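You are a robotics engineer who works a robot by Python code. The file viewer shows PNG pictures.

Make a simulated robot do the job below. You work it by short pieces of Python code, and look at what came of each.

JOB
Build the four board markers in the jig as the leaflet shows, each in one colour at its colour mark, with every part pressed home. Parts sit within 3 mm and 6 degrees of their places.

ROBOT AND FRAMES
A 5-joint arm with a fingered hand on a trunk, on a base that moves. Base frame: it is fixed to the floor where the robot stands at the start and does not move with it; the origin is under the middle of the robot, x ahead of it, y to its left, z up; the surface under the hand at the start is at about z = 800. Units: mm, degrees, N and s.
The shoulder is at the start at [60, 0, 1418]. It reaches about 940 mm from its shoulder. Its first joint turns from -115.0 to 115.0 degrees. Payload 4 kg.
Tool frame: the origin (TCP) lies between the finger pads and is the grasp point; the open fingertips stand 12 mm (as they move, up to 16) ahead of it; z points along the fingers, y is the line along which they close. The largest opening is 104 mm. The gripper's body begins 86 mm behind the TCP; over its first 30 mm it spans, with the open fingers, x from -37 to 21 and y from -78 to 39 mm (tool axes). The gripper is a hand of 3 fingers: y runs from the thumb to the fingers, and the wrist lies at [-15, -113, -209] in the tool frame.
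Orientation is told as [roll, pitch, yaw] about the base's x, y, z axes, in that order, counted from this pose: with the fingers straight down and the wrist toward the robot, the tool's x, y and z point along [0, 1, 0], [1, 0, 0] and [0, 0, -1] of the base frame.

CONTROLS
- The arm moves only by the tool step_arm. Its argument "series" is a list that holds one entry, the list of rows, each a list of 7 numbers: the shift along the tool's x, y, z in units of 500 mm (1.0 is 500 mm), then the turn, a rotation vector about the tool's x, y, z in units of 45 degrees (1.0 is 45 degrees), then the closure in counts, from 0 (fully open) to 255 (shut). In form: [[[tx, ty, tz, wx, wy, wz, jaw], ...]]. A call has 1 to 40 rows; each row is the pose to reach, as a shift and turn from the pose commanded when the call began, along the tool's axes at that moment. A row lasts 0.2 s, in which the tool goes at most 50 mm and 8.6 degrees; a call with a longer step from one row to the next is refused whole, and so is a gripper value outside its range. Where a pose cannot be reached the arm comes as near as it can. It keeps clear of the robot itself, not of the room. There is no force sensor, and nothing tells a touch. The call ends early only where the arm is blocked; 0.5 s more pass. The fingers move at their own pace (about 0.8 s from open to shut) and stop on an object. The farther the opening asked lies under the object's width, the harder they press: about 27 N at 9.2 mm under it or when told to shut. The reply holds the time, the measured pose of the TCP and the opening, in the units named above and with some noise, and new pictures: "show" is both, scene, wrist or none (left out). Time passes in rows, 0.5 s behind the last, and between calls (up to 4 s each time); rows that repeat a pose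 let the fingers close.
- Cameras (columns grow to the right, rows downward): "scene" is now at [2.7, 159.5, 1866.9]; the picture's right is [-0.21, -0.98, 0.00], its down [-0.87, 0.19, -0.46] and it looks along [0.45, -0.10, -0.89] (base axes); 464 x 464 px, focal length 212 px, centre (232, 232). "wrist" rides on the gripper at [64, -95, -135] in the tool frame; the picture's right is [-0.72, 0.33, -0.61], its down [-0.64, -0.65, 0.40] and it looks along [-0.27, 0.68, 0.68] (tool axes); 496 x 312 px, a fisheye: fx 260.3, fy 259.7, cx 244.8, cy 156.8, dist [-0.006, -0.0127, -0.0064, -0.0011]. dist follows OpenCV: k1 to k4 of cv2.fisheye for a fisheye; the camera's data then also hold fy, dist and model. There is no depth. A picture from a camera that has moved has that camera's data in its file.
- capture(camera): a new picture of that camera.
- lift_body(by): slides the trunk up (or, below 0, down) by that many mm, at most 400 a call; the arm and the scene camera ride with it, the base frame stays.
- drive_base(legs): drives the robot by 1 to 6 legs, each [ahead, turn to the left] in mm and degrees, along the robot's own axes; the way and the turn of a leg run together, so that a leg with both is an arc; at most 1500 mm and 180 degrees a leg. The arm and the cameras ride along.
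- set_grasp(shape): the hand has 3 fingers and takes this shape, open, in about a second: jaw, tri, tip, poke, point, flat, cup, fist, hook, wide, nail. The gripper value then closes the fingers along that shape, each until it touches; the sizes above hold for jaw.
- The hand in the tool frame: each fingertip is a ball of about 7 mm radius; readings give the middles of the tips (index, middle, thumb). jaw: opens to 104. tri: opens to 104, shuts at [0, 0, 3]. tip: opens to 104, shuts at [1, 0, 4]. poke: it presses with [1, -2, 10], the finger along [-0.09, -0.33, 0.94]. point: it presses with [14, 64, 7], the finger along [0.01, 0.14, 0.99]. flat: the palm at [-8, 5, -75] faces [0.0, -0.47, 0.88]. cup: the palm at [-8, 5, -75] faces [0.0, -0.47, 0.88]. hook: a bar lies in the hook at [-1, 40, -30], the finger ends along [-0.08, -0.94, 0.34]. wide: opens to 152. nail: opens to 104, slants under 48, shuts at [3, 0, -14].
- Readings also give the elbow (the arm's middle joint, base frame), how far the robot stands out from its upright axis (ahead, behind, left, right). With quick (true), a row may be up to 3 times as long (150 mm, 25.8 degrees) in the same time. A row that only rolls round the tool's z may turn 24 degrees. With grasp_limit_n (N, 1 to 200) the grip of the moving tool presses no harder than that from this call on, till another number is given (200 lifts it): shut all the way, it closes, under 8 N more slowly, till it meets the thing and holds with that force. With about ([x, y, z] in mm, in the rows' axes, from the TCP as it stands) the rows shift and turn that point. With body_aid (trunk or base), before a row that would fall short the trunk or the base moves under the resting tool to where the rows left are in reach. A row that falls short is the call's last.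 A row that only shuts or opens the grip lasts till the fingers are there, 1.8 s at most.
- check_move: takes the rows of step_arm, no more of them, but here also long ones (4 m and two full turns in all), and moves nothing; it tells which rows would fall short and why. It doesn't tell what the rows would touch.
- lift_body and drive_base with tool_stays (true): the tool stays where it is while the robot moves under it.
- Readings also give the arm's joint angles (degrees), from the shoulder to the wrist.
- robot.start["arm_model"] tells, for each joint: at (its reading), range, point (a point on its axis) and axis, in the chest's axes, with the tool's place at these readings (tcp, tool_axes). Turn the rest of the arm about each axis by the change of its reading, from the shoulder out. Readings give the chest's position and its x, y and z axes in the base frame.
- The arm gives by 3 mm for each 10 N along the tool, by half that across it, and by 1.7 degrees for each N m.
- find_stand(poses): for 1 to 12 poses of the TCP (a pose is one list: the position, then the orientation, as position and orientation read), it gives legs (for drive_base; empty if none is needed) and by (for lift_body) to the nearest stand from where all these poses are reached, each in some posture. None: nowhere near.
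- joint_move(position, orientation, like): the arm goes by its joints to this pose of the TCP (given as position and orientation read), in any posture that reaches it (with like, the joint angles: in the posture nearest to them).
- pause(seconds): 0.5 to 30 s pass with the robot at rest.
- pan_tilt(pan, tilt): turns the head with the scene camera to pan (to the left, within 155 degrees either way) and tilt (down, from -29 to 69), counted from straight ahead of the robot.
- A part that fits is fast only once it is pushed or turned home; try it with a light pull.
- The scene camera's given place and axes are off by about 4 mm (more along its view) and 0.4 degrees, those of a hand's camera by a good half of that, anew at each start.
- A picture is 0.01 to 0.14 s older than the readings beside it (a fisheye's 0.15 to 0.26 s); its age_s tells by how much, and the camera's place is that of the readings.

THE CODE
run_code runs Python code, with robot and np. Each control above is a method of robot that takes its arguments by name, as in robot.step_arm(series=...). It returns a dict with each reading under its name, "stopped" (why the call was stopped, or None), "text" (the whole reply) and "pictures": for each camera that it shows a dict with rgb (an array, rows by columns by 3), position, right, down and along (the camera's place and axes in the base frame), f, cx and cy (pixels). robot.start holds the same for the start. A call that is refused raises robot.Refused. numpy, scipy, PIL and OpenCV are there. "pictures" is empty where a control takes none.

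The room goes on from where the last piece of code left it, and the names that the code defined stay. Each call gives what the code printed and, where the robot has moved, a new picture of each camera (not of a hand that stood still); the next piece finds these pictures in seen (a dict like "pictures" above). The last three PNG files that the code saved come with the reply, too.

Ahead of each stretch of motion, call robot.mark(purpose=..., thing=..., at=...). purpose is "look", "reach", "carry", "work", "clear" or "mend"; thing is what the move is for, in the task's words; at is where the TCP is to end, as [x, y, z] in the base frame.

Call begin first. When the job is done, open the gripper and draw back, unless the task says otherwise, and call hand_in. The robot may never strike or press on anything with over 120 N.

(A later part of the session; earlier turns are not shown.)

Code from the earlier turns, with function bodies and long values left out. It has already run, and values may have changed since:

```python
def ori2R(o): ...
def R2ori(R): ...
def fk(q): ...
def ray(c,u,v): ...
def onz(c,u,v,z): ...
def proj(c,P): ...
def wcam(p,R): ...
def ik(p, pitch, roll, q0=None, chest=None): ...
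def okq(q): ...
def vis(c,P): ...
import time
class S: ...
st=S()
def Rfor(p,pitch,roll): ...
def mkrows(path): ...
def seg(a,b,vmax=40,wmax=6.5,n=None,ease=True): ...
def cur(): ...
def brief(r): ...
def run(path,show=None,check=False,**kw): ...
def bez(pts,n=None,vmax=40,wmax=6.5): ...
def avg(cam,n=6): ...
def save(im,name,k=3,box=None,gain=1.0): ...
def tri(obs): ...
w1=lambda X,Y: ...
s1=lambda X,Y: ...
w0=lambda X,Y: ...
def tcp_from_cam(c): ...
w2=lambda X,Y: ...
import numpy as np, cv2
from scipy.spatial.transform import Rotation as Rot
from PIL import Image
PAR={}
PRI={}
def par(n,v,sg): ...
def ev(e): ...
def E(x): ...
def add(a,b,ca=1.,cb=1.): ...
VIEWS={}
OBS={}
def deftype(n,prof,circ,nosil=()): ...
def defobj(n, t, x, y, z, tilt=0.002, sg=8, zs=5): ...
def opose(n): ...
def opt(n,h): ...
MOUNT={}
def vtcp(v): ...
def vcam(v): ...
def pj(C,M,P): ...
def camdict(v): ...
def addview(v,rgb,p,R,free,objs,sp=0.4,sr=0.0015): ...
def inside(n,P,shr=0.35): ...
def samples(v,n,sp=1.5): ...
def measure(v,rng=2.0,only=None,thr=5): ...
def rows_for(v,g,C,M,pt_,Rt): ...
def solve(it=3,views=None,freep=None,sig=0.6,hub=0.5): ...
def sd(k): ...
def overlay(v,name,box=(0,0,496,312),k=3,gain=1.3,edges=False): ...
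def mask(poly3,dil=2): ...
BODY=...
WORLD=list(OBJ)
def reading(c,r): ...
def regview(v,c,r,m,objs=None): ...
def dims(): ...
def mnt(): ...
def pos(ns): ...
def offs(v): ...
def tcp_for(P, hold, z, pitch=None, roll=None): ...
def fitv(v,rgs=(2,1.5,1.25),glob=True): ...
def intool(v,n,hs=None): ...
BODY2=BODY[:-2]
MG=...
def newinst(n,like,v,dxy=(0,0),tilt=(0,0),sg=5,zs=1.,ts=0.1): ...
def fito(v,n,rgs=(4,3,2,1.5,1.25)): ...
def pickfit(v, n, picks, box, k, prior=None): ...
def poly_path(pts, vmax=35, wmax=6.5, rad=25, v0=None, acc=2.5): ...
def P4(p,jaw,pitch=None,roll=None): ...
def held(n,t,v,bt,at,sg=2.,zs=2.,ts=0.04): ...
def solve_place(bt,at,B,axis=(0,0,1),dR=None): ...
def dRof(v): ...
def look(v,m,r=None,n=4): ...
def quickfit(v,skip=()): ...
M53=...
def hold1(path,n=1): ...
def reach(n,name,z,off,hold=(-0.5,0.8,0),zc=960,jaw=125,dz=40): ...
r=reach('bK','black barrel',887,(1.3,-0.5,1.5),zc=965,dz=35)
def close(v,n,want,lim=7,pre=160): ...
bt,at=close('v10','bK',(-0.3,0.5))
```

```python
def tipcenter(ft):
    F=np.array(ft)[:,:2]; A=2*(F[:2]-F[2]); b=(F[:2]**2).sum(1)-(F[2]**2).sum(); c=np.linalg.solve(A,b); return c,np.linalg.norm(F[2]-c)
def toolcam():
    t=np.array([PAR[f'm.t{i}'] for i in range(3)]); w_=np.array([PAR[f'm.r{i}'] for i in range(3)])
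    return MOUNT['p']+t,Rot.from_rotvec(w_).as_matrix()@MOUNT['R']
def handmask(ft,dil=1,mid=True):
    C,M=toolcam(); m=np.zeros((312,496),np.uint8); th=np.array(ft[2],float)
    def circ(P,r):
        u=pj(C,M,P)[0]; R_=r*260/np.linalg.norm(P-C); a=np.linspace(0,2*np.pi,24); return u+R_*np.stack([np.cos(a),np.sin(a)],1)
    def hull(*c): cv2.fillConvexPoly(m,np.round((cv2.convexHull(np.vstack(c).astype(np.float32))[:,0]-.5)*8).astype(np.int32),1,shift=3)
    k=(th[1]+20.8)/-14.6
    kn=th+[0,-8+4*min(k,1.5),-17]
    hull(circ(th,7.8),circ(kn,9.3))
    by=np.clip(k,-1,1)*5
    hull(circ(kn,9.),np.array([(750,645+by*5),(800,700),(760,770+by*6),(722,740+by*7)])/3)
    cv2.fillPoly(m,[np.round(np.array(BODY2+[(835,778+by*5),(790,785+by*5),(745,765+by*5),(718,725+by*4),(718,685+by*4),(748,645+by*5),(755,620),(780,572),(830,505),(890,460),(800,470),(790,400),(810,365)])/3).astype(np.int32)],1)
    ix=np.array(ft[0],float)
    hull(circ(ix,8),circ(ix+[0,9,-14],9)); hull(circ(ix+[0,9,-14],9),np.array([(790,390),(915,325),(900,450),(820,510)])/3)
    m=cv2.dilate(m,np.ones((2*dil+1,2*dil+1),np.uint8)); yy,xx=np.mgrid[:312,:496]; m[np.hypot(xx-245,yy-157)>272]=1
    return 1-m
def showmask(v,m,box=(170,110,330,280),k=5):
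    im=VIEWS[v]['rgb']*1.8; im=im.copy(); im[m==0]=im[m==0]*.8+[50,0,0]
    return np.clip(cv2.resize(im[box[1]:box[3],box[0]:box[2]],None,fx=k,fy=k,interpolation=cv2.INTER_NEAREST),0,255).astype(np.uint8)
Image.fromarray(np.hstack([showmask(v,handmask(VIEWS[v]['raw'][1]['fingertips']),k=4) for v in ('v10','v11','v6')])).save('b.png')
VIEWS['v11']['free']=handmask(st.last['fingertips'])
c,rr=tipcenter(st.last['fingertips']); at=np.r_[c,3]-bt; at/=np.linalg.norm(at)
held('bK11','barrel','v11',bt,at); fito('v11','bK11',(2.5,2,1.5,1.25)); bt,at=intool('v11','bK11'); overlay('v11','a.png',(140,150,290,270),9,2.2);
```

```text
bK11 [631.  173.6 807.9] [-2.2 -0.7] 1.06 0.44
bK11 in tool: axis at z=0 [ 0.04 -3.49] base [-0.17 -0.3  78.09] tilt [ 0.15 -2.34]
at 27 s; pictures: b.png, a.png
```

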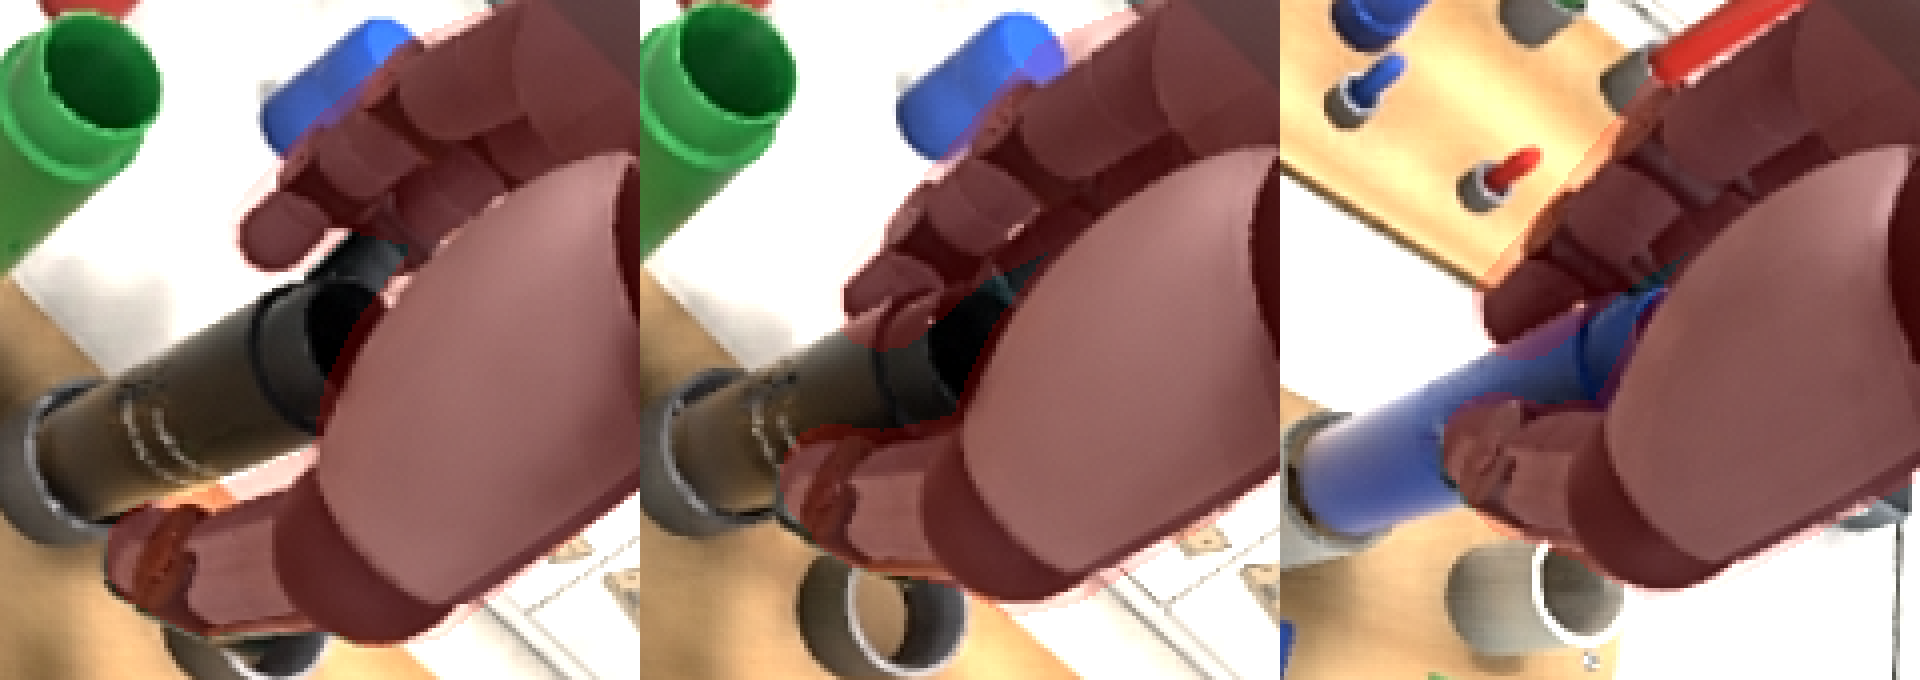

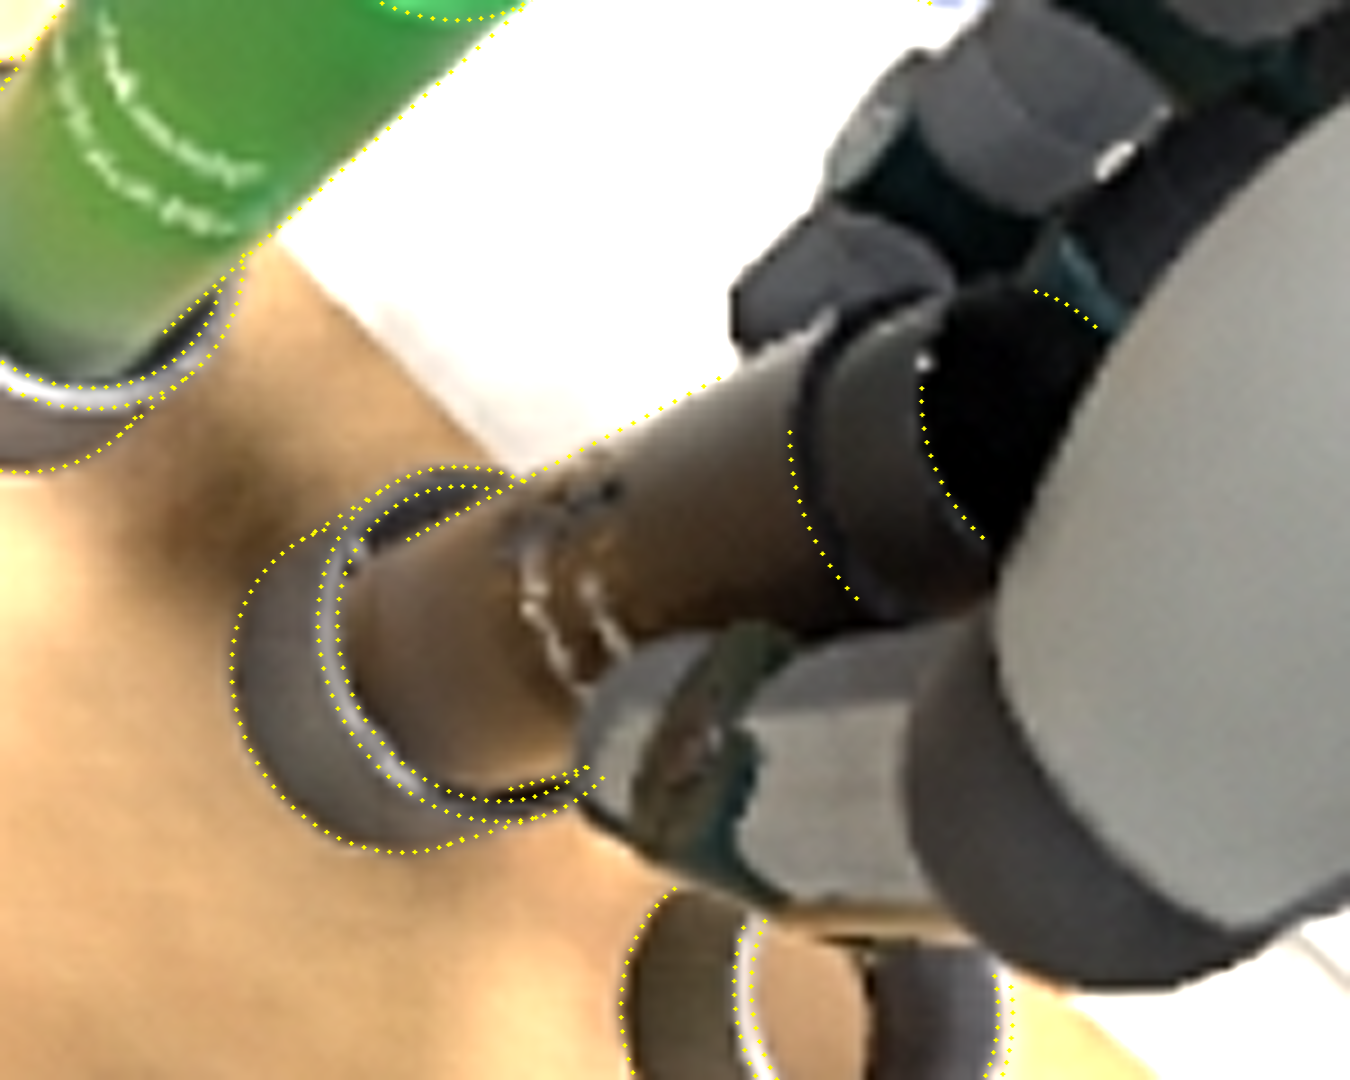

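```python
def carry(name,bt,at,B,lift,off,dR=None,over=14,lim=None,vmax=35,via=None,first=None):
    p,pi,ro=solve_place(bt,at,B,dR=dR); tgt=p-np.array(off); p0=st.p.copy(); j=st.jaw
    pts=[cur(),(p0+[0,0,lift],st.pitch,st.roll,j)]
    if via is not None: pts.append((np.array(via,float),(st.pitch+pi)/2,(st.roll+ro)/2,j))
    pts+=[(tgt+[0,0,over],pi,ro,j),(tgt,pi,ro,j)]
    rad=[min(35,lift/2)]+([40] if via is not None else [])+[over]
    path=hold1((first or [])+poly_path(pts,vmax=vmax,rad=rad,acc=4))
    robot.mark(purpose='carry',thing=name,at=tgt.tolist()); r=run(path,**({'grasp_limit_n':lim} if lim else {})); print(r['fingertips']); return r
def lookheld(v,t,bt,at,rgs=(3,2,1.5,1.25),box=(140,150,290,270),gain=2.0,**kw):
    look(v,handmask(st.last['fingertips'])); n='H'+v; held(n,t,v,bt,at,**kw); quickfit(v,[n]); fito(v,n,rgs); o=intool(v,n); overlay(v,'a.png',box,9,gain); return o
VIEWS['v11']['skip'].add(('bK11',None)); measure('v11',1.25)
B=opose('sK')[0].copy(); B[2]=858
carry('black barrel',bt,at,B,72,(0,0.5,1),lim=14,first=[cur()])
bt,at=lookheld('v12','barrel',bt,at); pos(['sK']); print(tipcenter(st.last['fingertips']))
```

```text
{'time_s': 29.9, 'position': [422.0, 97.4, 935.7], 'orientation': [0.1, 2.2, 12.6], 'width': 16.7, 'joint angles': [-12.8, 69.7, 0.0, 126.2, 0.0, -50.7, 0.2], 'chest position': [-0.3, 0.8, 1418.7], 'stopped': None}
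  err [ 1.  -1.4  0.7] [-0.  -0.2 -0. ]
[[7.4, 15.2, 2.9], [-11.7, 12.5, 3.0], [1.2, -19.4, 2.9]]
{'v12': 0.24}
v12 dpose [0.08, 0.78, 0.41] [ 0.08 -0.14  0.09] offs [1.89 0.27 1.86]
Hv12 [419.6  97.7 859. ] [0.6 1.4] 0.42 0.22
Hv12 in tool: axis at z=0 [ 1.03 -2.27] base [-0.92 -0.71 77.91] tilt [ 1.44 -1.15]
sK [417.6  98.5 811. ] [ 0. -0.] 0.0 0.0
(array([-0.00431907, -1.32870583]), np.float64(18.11137922300822))
at 30 s; pictures: scene, wrist, a.png
```

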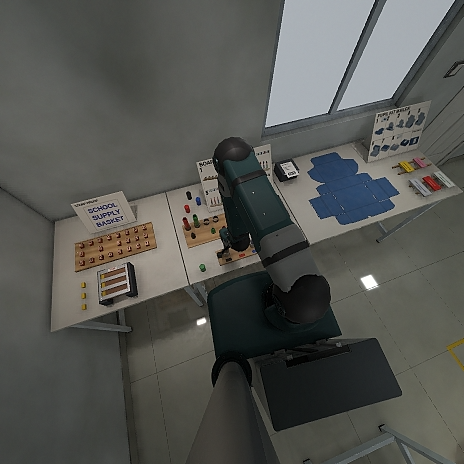

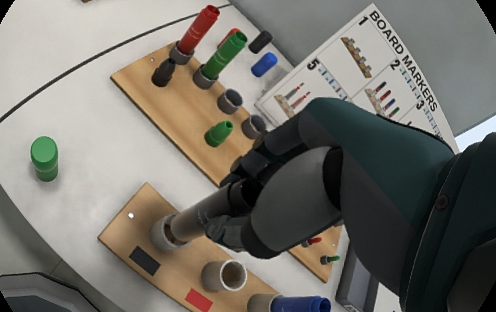

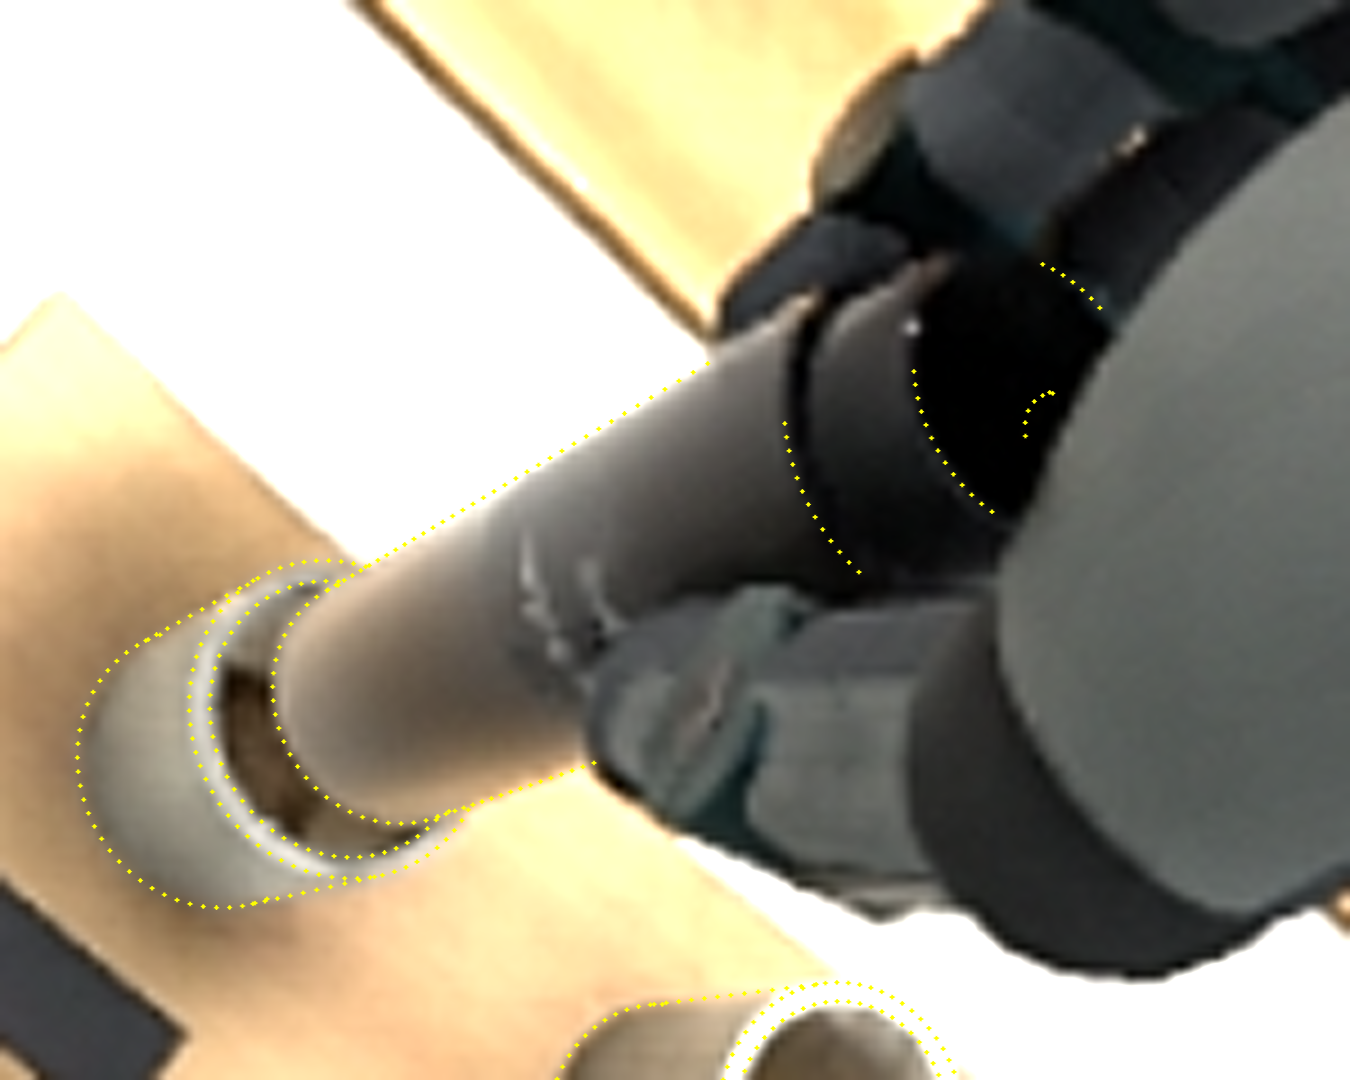

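```python
def glob(it=2):
    t0=time.time(); out=solve(it); print('glob',round(time.time()-t0,1),list(out.items())[-3:]); mnt()
glob(); pos(['sK','Hv12'])
def insert(name,v,n,XY,z_mouth,z_end,vmax=8,axis=(0,0,1),**kw):
    bt,at=intool(v,n); off=offs(v); dR=dRof(v); j=st.jaw
    p1,pi1,ro1=solve_place(bt,at,[XY[0],XY[1],z_mouth],axis,dR); p2,pi2,ro2=solve_place(bt,at,[XY[0],XY[1],z_end],axis,dR)
    a=(p1-off,pi1,ro1,j); b=(p2-off,pi2,ro2,j); print('corr',(a[0]-st.p).round(2),round(pi1-st.pitch,2),round(ro1-st.roll,2))
    path=seg(cur(),a,n=2,ease=False)+poly_path([a,b],vmax=vmax,acc=2)
    robot.mark(purpose='work',thing=name,at=b[0].tolist()); r=run(hold1(path),**kw); print(r['fingertips']); return bt,at
bt,at=insert('black barrel','v12','Hv12',opose('sK')[0],853.5,PAR['zj']-3)
bt,at=lookheld('v13','barrel',bt,at)
```

```text
glob 2.4 [('v10', 0.17), ('v11', 0.16), ('v12', 0.21)]
mount [-2.59, -0.6, -1.3] [0.54, 0.53, 0.81] [-0.21  0.26 -0.14] 0.0002
sK [417.7  98.1 811.4] [ 0. -0.] 0.49 0.5
Hv12 [419.8  97.4 859.2] [0.7 1.4] 0.63 0.55
Hv12 in tool: axis at z=0 [ 0.98 -1.97] base [-0.94 -0.42 77.81] tilt [ 1.42 -1.14]
corr [-3.02 -1.19 -5.69] -0.96 2.03
{'time_s': 32.2, 'position': [419.4, 97.6, 888.0], 'orientation': [1.3, 1.4, 10.6], 'width': 16.7, 'joint angles': [-12.6, 78.8, 0.0, 119.6, 0.0, -54.1, 2.4], 'chest position': [-0.8, -0.1, 1417.9], 'stopped': None}
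  err [1.4 0.  3.7] [-0.  -0.  -0.1]
[[5.5, 15.4, 4.0], [-10.7, 12.5, 2.4], [1.2, -19.4, 2.9]]
{'v13': 0.23}
v13 dpose [-0.0, 0.02, 0.04] [ 0.08  0.12 -0.02] offs [1.64 0.22 4.04]
Hv13 [417.5  98.8 809.7] [ 0.7 -0.5] 1.61 0.61
Hv13 in tool: axis at z=0 [ 0.59 -1.12] base [-7.400e-01  3.000e-02  7.867e+01] tilt [ 0.97 -0.84]
at 32 s; pictures: scene, wrist, a.png
```

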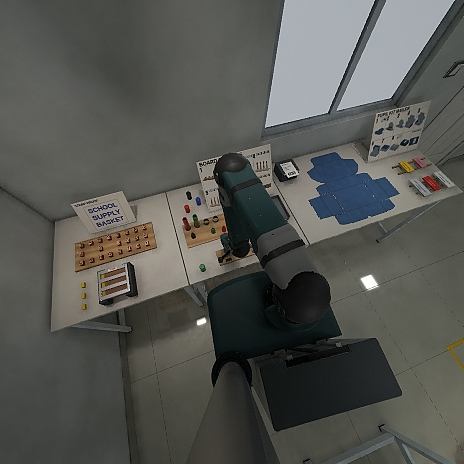

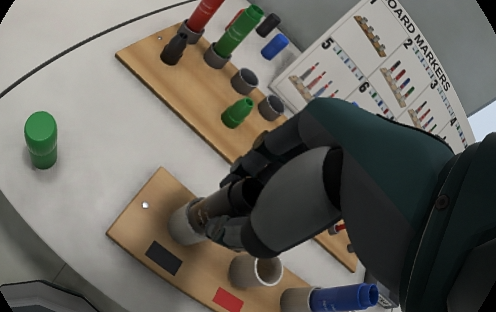

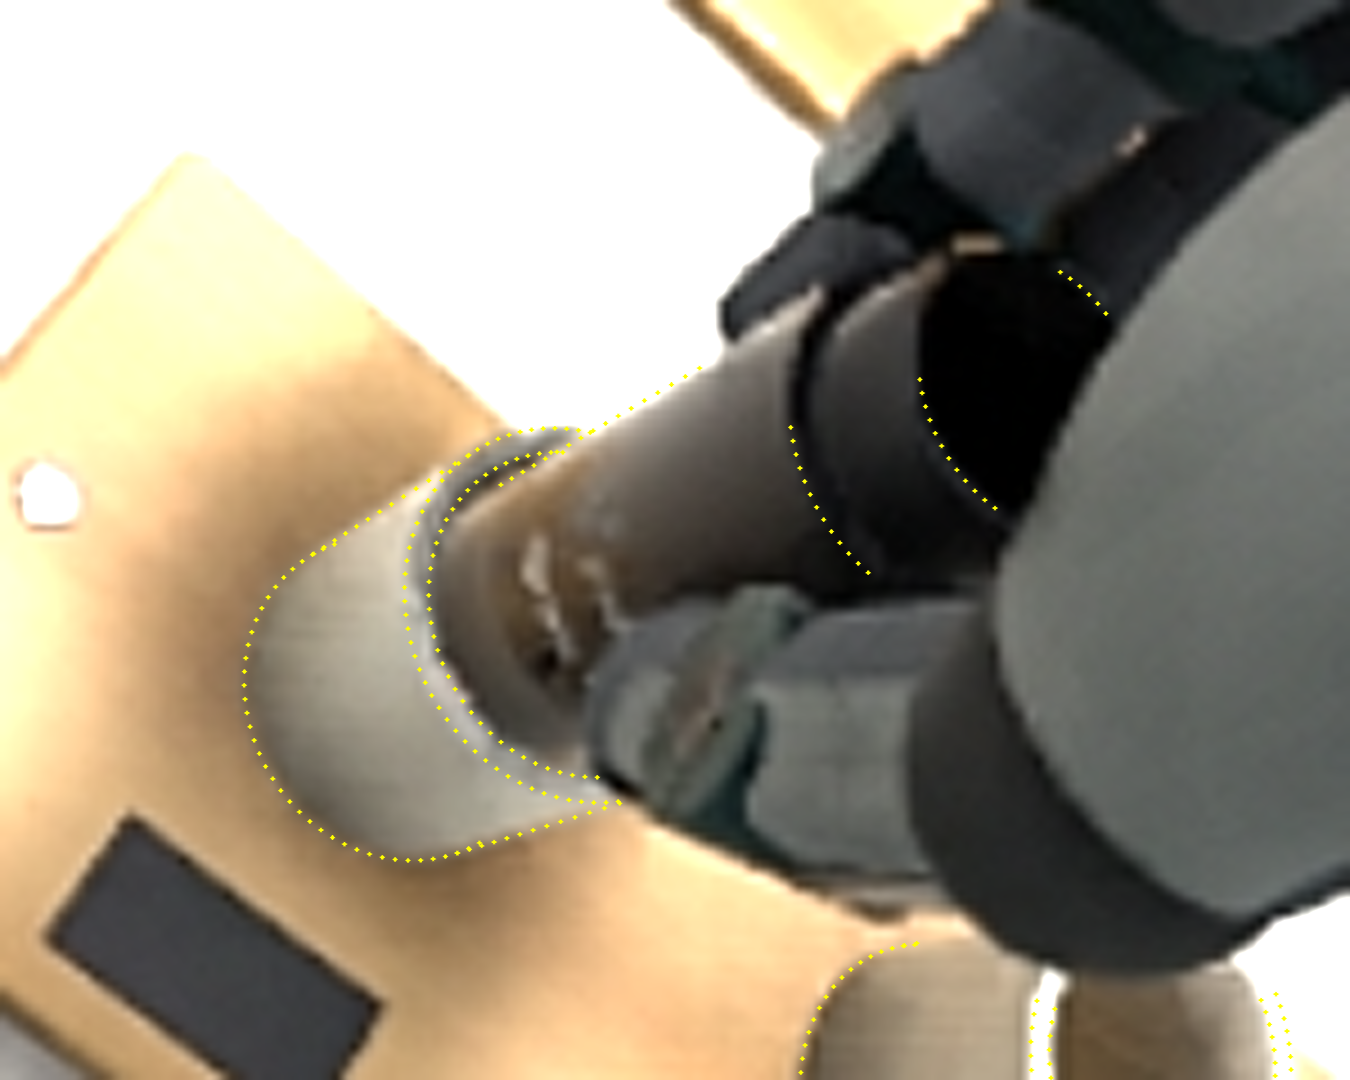

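```python
def dz(d,name,n=2,purpose='work',**kw):
    tgt=st.p+[0,0,d]; robot.mark(purpose=purpose,thing=name,at=tgt.tolist()); r=run(hold1(seg(cur(),(tgt,st.pitch,st.roll,st.jaw),n=n)),**kw); print(r['fingertips']); return r
dz(5,'black barrel')
bt,at=lookheld('v14','barrel',bt,at)
```

```text
{'time_s': 33.3, 'position': [418.8, 96.5, 888.1], 'orientation': [1.3, 1.5, 10.6], 'width': 16.7, 'joint angles': [-12.5, 78.6, 0.0, 120.1, 0.0, -54.3, 2.4], 'chest position': [-0.6, -0.5, 1417.1], 'stopped': None}
  err [ 0.8 -1.1 -1.2] [-0.1  0.1 -0.1]
[[6.3, 15.3, 3.6], [-11.4, 12.2, 3.7], [1.2, -19.4, 2.9]]
{'v14': 0.23}
v14 dpose [0.23, -0.04, 0.18] [ 0.09 -0.02 -0.04] offs [ 1.12 -0.53 -0.22]
Hv14 [417.3  99.2 809.8] [ 0.6 -1.1] 1.61 0.63
Hv14 in tool: axis at z=0 [ 0.75 -0.83] base [ 0.31  0.59 79.24] tilt [ 0.32 -1.03]
at 33 s; pictures: scene, wrist, a.png
```

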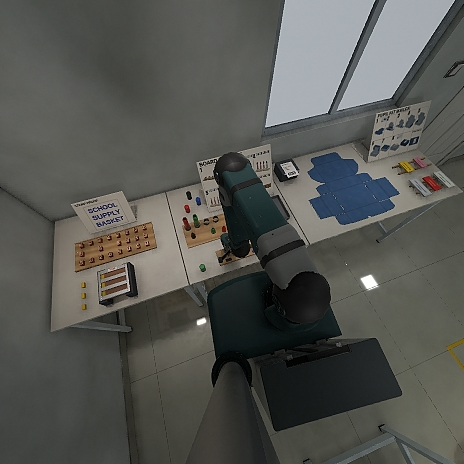

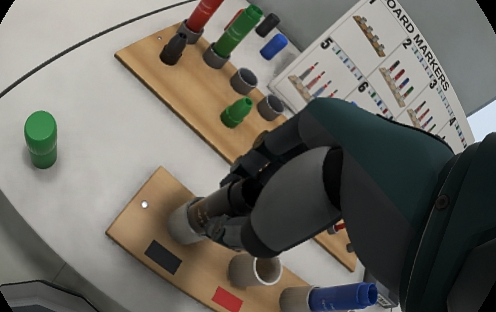

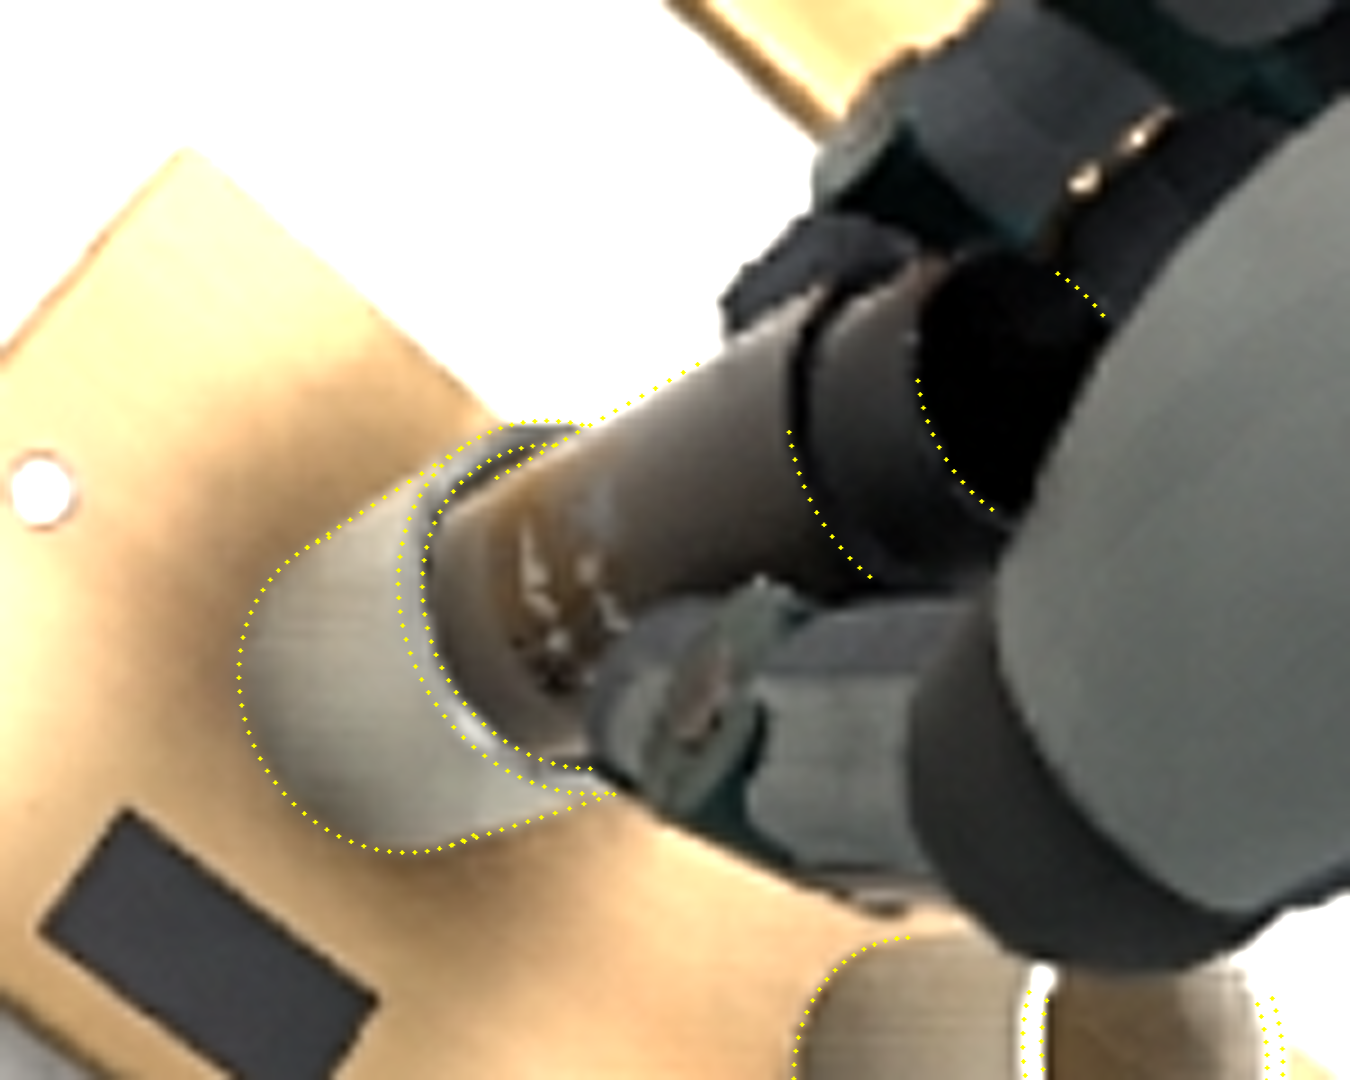

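```python
dz(3.5,'black barrel')
bt,at=lookheld('v15','barrel',bt,at)
```

```text
{'time_s': 34.0, 'position': [418.0, 96.8, 892.5], 'orientation': [1.3, 1.5, 10.7], 'width': 17.6, 'joint angles': [-12.6, 78.0, 0.0, 120.6, 0.0, -54.2, 2.4], 'chest position': [-0.6, -0.5, 1417.2], 'stopped': None}
  err [ 0.  -0.8 -0.3] [-0.1  0.1 -0. ]
[[6.0, 15.3, 4.1], [-11.3, 12.9, 4.0], [1.2, -19.4, 2.9]]
{'v15': 0.26}
v15 dpose [0.16, -0.39, -1.22] [ 0.12  0.07 -0.1 ] offs [ 0.7  -0.04 -1.31]
Hv15 [416.4  98.9 813.1] [ 0.  -0.5] 1.6 0.58
Hv15 in tool: axis at z=0 [ 1.06 -2.14] base [-4.400e-01  5.000e-02  7.842e+01] tilt [ 1.1 -1.6]
at 34 s; pictures: scene, wrist, a.png
```

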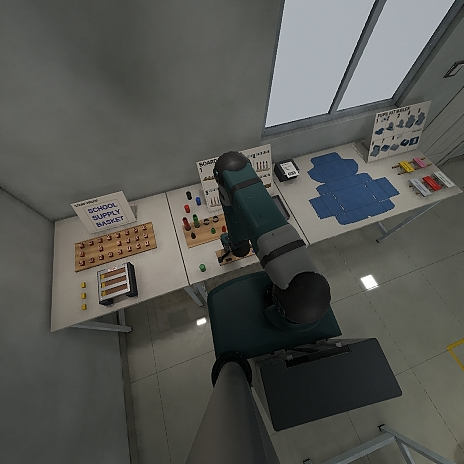

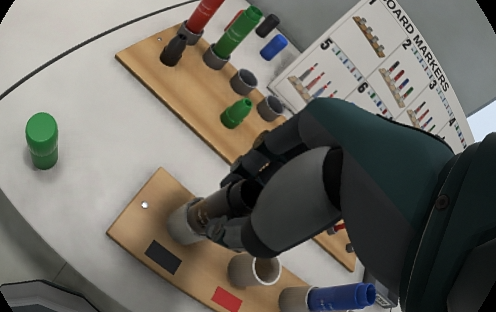

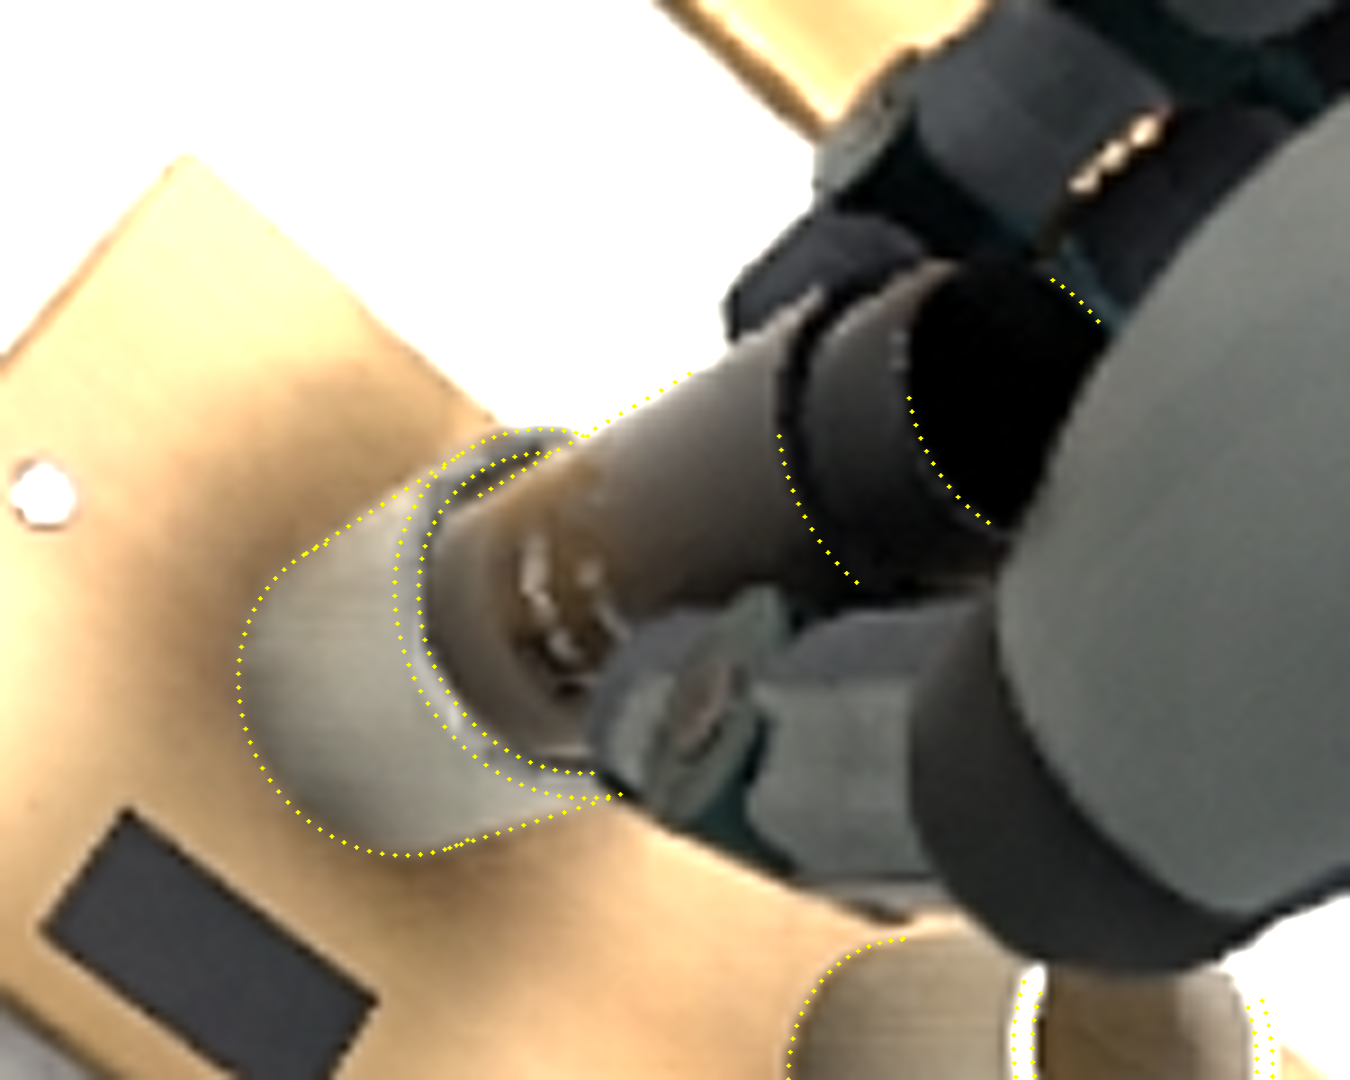

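```python
for v in ('v13','v14','v15'): VIEWS[v]['skip'].add(('H'+v,None)); OBS[v]=[]
print(st.p)
dz(-12.5,'black barrel',n=5,grasp_limit_n=27)
bt,at=lookheld('v16','barrel',bt,at)
```

```text
[417.98722077  97.5697662  892.76155607]
{'time_s': 35.4, 'position': [419.5, 97.2, 884.6], 'orientation': [1.4, 1.2, 10.7], 'width': 15.2, 'joint angles': [-12.6, 79.4, 0.0, 119.1, 0.0, -54.4, 2.3], 'chest position': [-0.9, -0.2, 1419.7], 'stopped': None}
  err [ 1.5 -0.4  4.3] [ 0.1 -0.2 -0. ]
[[1.0, 15.0, 4.3], [-11.2, 10.1, 3.3], [0.1, -18.2, 3.1]]
{'v16': 0.23}
v16 dpose [0.23, 0.02, 0.11] [ 0.09  0.14 -0.06] offs [ 1.93 -0.04  5.29]
Hv16 [418.   99.2 807.1] [-0.4 -0.6] 1.93 0.76
Hv16 in tool: axis at z=0 [ 1.24 -2.29] base [-0.22  0.16 78.54] tilt [ 1.06 -1.79]
at 35 s; pictures: scene, wrist, a.png
```

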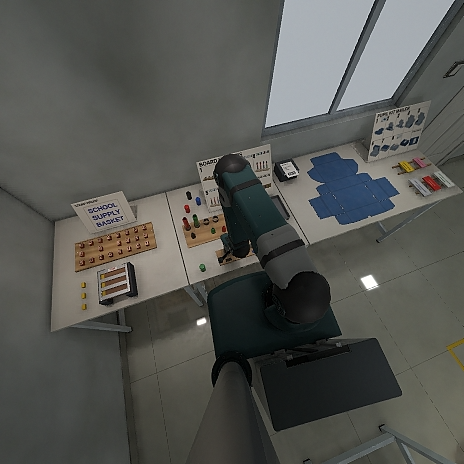

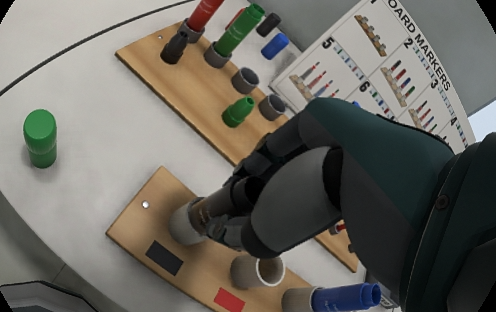

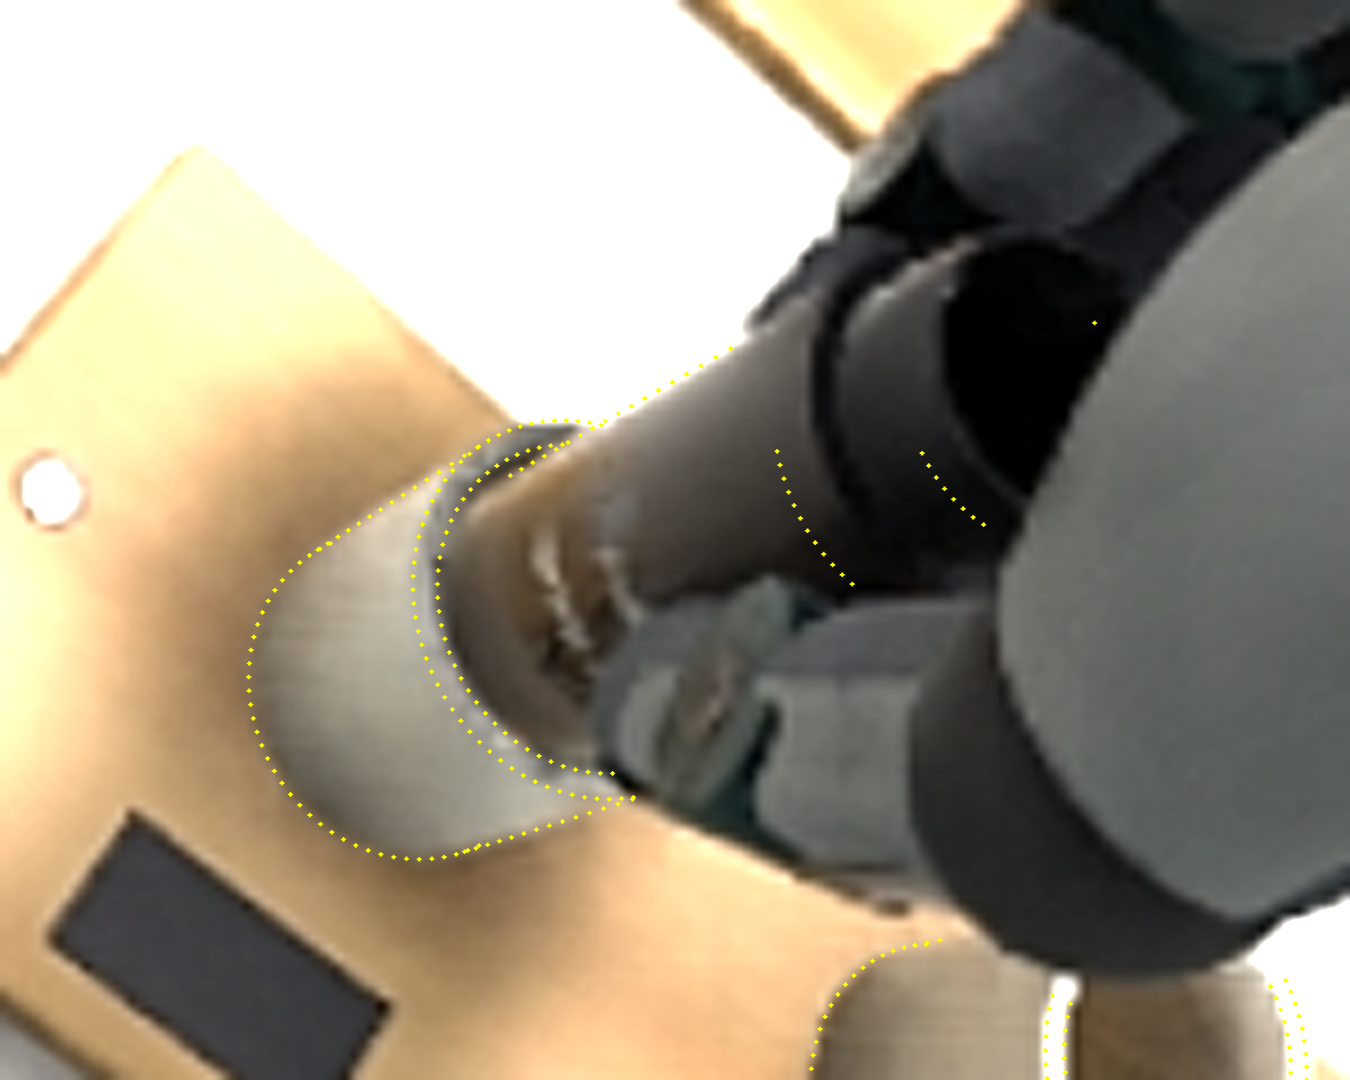

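```python
def fitz(v,n,rng_=np.arange(-6,6.1,1.)):
    # search along the axis for best ring match
    z0=PAR[n+'.z']; best=[]
    for d in rng_:
        PAR[n+'.z']=z0+d; measure(v,1.0,only=[n]); best.append(sum(g['w'].sum() for g in OBS[v] if g['o']==n and g['f'][0]=='c'))
    PAR[n+'.z']=z0+rng_[int(np.argmax(best))]; PRI[n+'.z']=(PAR[n+'.z'],2.); print(np.round(best,1))
fitz('v16','Hv16'); fito('v16','Hv16',(1.5,1.25)); bt,at=intool('v16','Hv16')
dz(10,'black barrel',n=4,grasp_limit_n=14)
bt,at=lookheld('v17','barrel',bt,at); fitz('v17','Hv17'); fito('v17','Hv17',(1.5,1.25)); bt,at=intool('v17','Hv17'); overlay('v17','a.png',(140,150,290,270),9,2.);
```

```text
[4.5 3.7 1.7 0.  0.  0.  0.  0.  0.  0.7 0.9 3.  0. ]
Hv16 [418.3  99.1 801.2] [-0.7 -0.5] 0.82 0.57
Hv16 in tool: axis at z=0 [ 1.36 -2.49] base [-0.51  0.54 84.42] tilt [ 1.27 -2.05]
{'time_s': 36.5, 'position': [418.5, 97.0, 890.3], 'orientation': [1.3, 1.4, 10.6], 'width': 14.2, 'joint angles': [-12.6, 78.3, 0.0, 120.3, 0.0, -54.3, 2.4], 'chest position': [-0.1, 1.9, 1417.4], 'stopped': None}
  err [ 0.5 -0.6  0. ] [-0.  -0.  -0.1]
[[7.1, 14.7, 3.9], [-11.0, 11.6, 3.4], [0.8, -19.0, 2.9]]
{'v17': 0.43}
v17 dpose [0.04, -0.59, -1.24] [-0.03  0.15 -0.19] offs [ 1.21  0.71 -0.93]
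Hv17 [416.8  99.7 806. ] [0.  0.5] 0.84 0.58
Hv17 in tool: axis at z=0 [ 2.57 -1.92] base [-0.38  0.11 83.35] tilt [ 2.02 -1.4 ]
[1.2 2.1 2.3 1.8 2.4 3.6 4.  2.7 0.6 0.  0.  0.  0. ]
Hv17 [416.9  99.7 805.9] [0.1 0.5] 0.84 0.6
Hv17 in tool: axis at z=0 [ 2.51 -1.74] base [-0.36  0.19 83.49] tilt [ 1.96 -1.32]
at 37 s; pictures: scene, wrist, a.png
```

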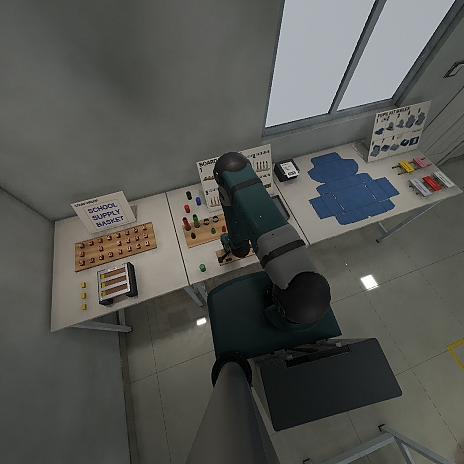

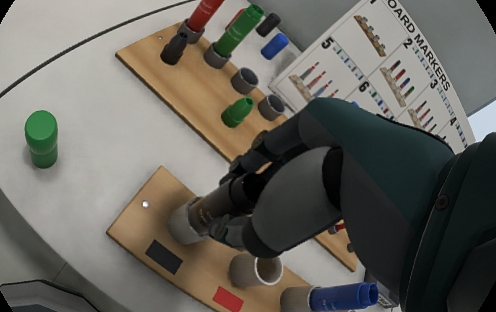

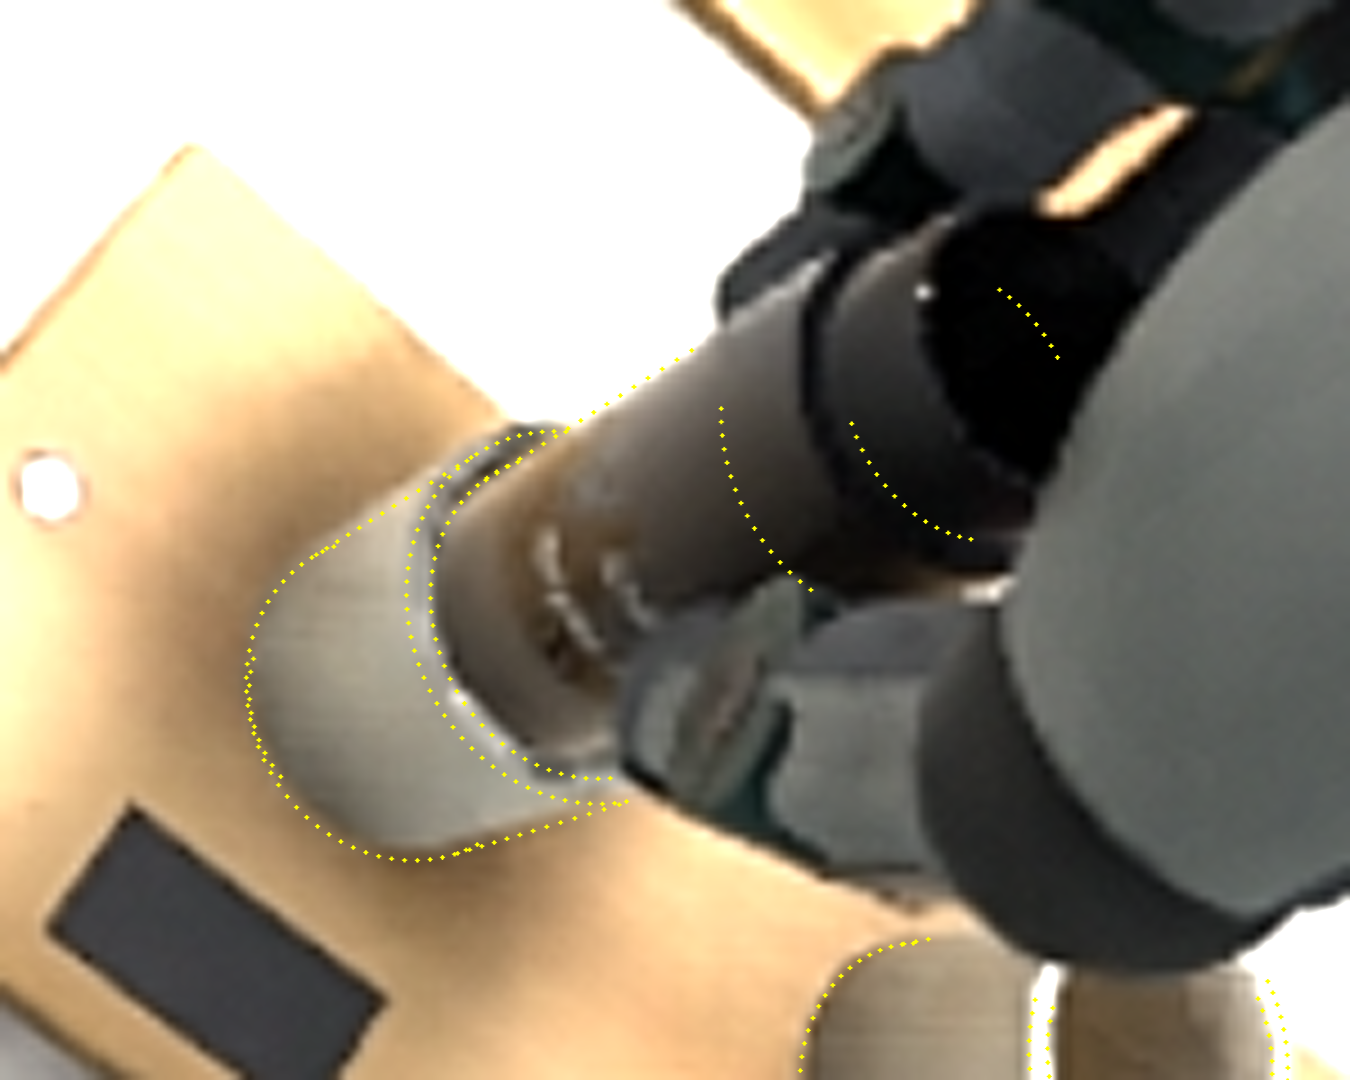

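```python
for v in ('v16','v17'): VIEWS[v]['skip'].add(('H'+v,None)); OBS[v]=[]
def settle():
    r=robot.pause(seconds=0.5); st.last=r; print('settled',r['time_s'],r['position'],r['orientation'],r['width'],r['fingertips']); return r
settle()
bt,at=lookheld('v18','barrel',[-0.5,0,75.5],[0.02,-0.02,-1]); 
def crop(v,box=(140,150,290,270),k=6,g=2.2): return np.clip(cv2.resize(VIEWS[v]['rgb'][box[1]:box[3],box[0]:box[2]],None,fx=k,fy=k,interpolation=cv2.INTER_CUBIC)*g,0,255).astype(np.uint8)
Image.fromarray(np.hstack([crop('v16'),crop('v18')])).save('b.png')
```

```text
settled 37.0 [418.4, 96.9, 890.2] [1.3, 1.4, 10.6] 14.6 [[7.1, 14.7, 3.9], [-11.0, 11.6, 3.4], [0.8, -19.0, 2.9]]
{'v18': 0.25}
v18 dpose [0.22, -0.98, 0.27] [ 0.01  0.08 -0.09] offs [0.91 0.12 0.29]
Hv18 [416.5  98.7 814.5] [0.4 0.6] 1.69 0.6
Hv18 in tool: axis at z=0 [ 2.08 -1.57] base [-0.6  -0.2  76.11] tilt [ 2.02 -1.03]
at 37 s; pictures: scene, wrist, a.png, b.png
```

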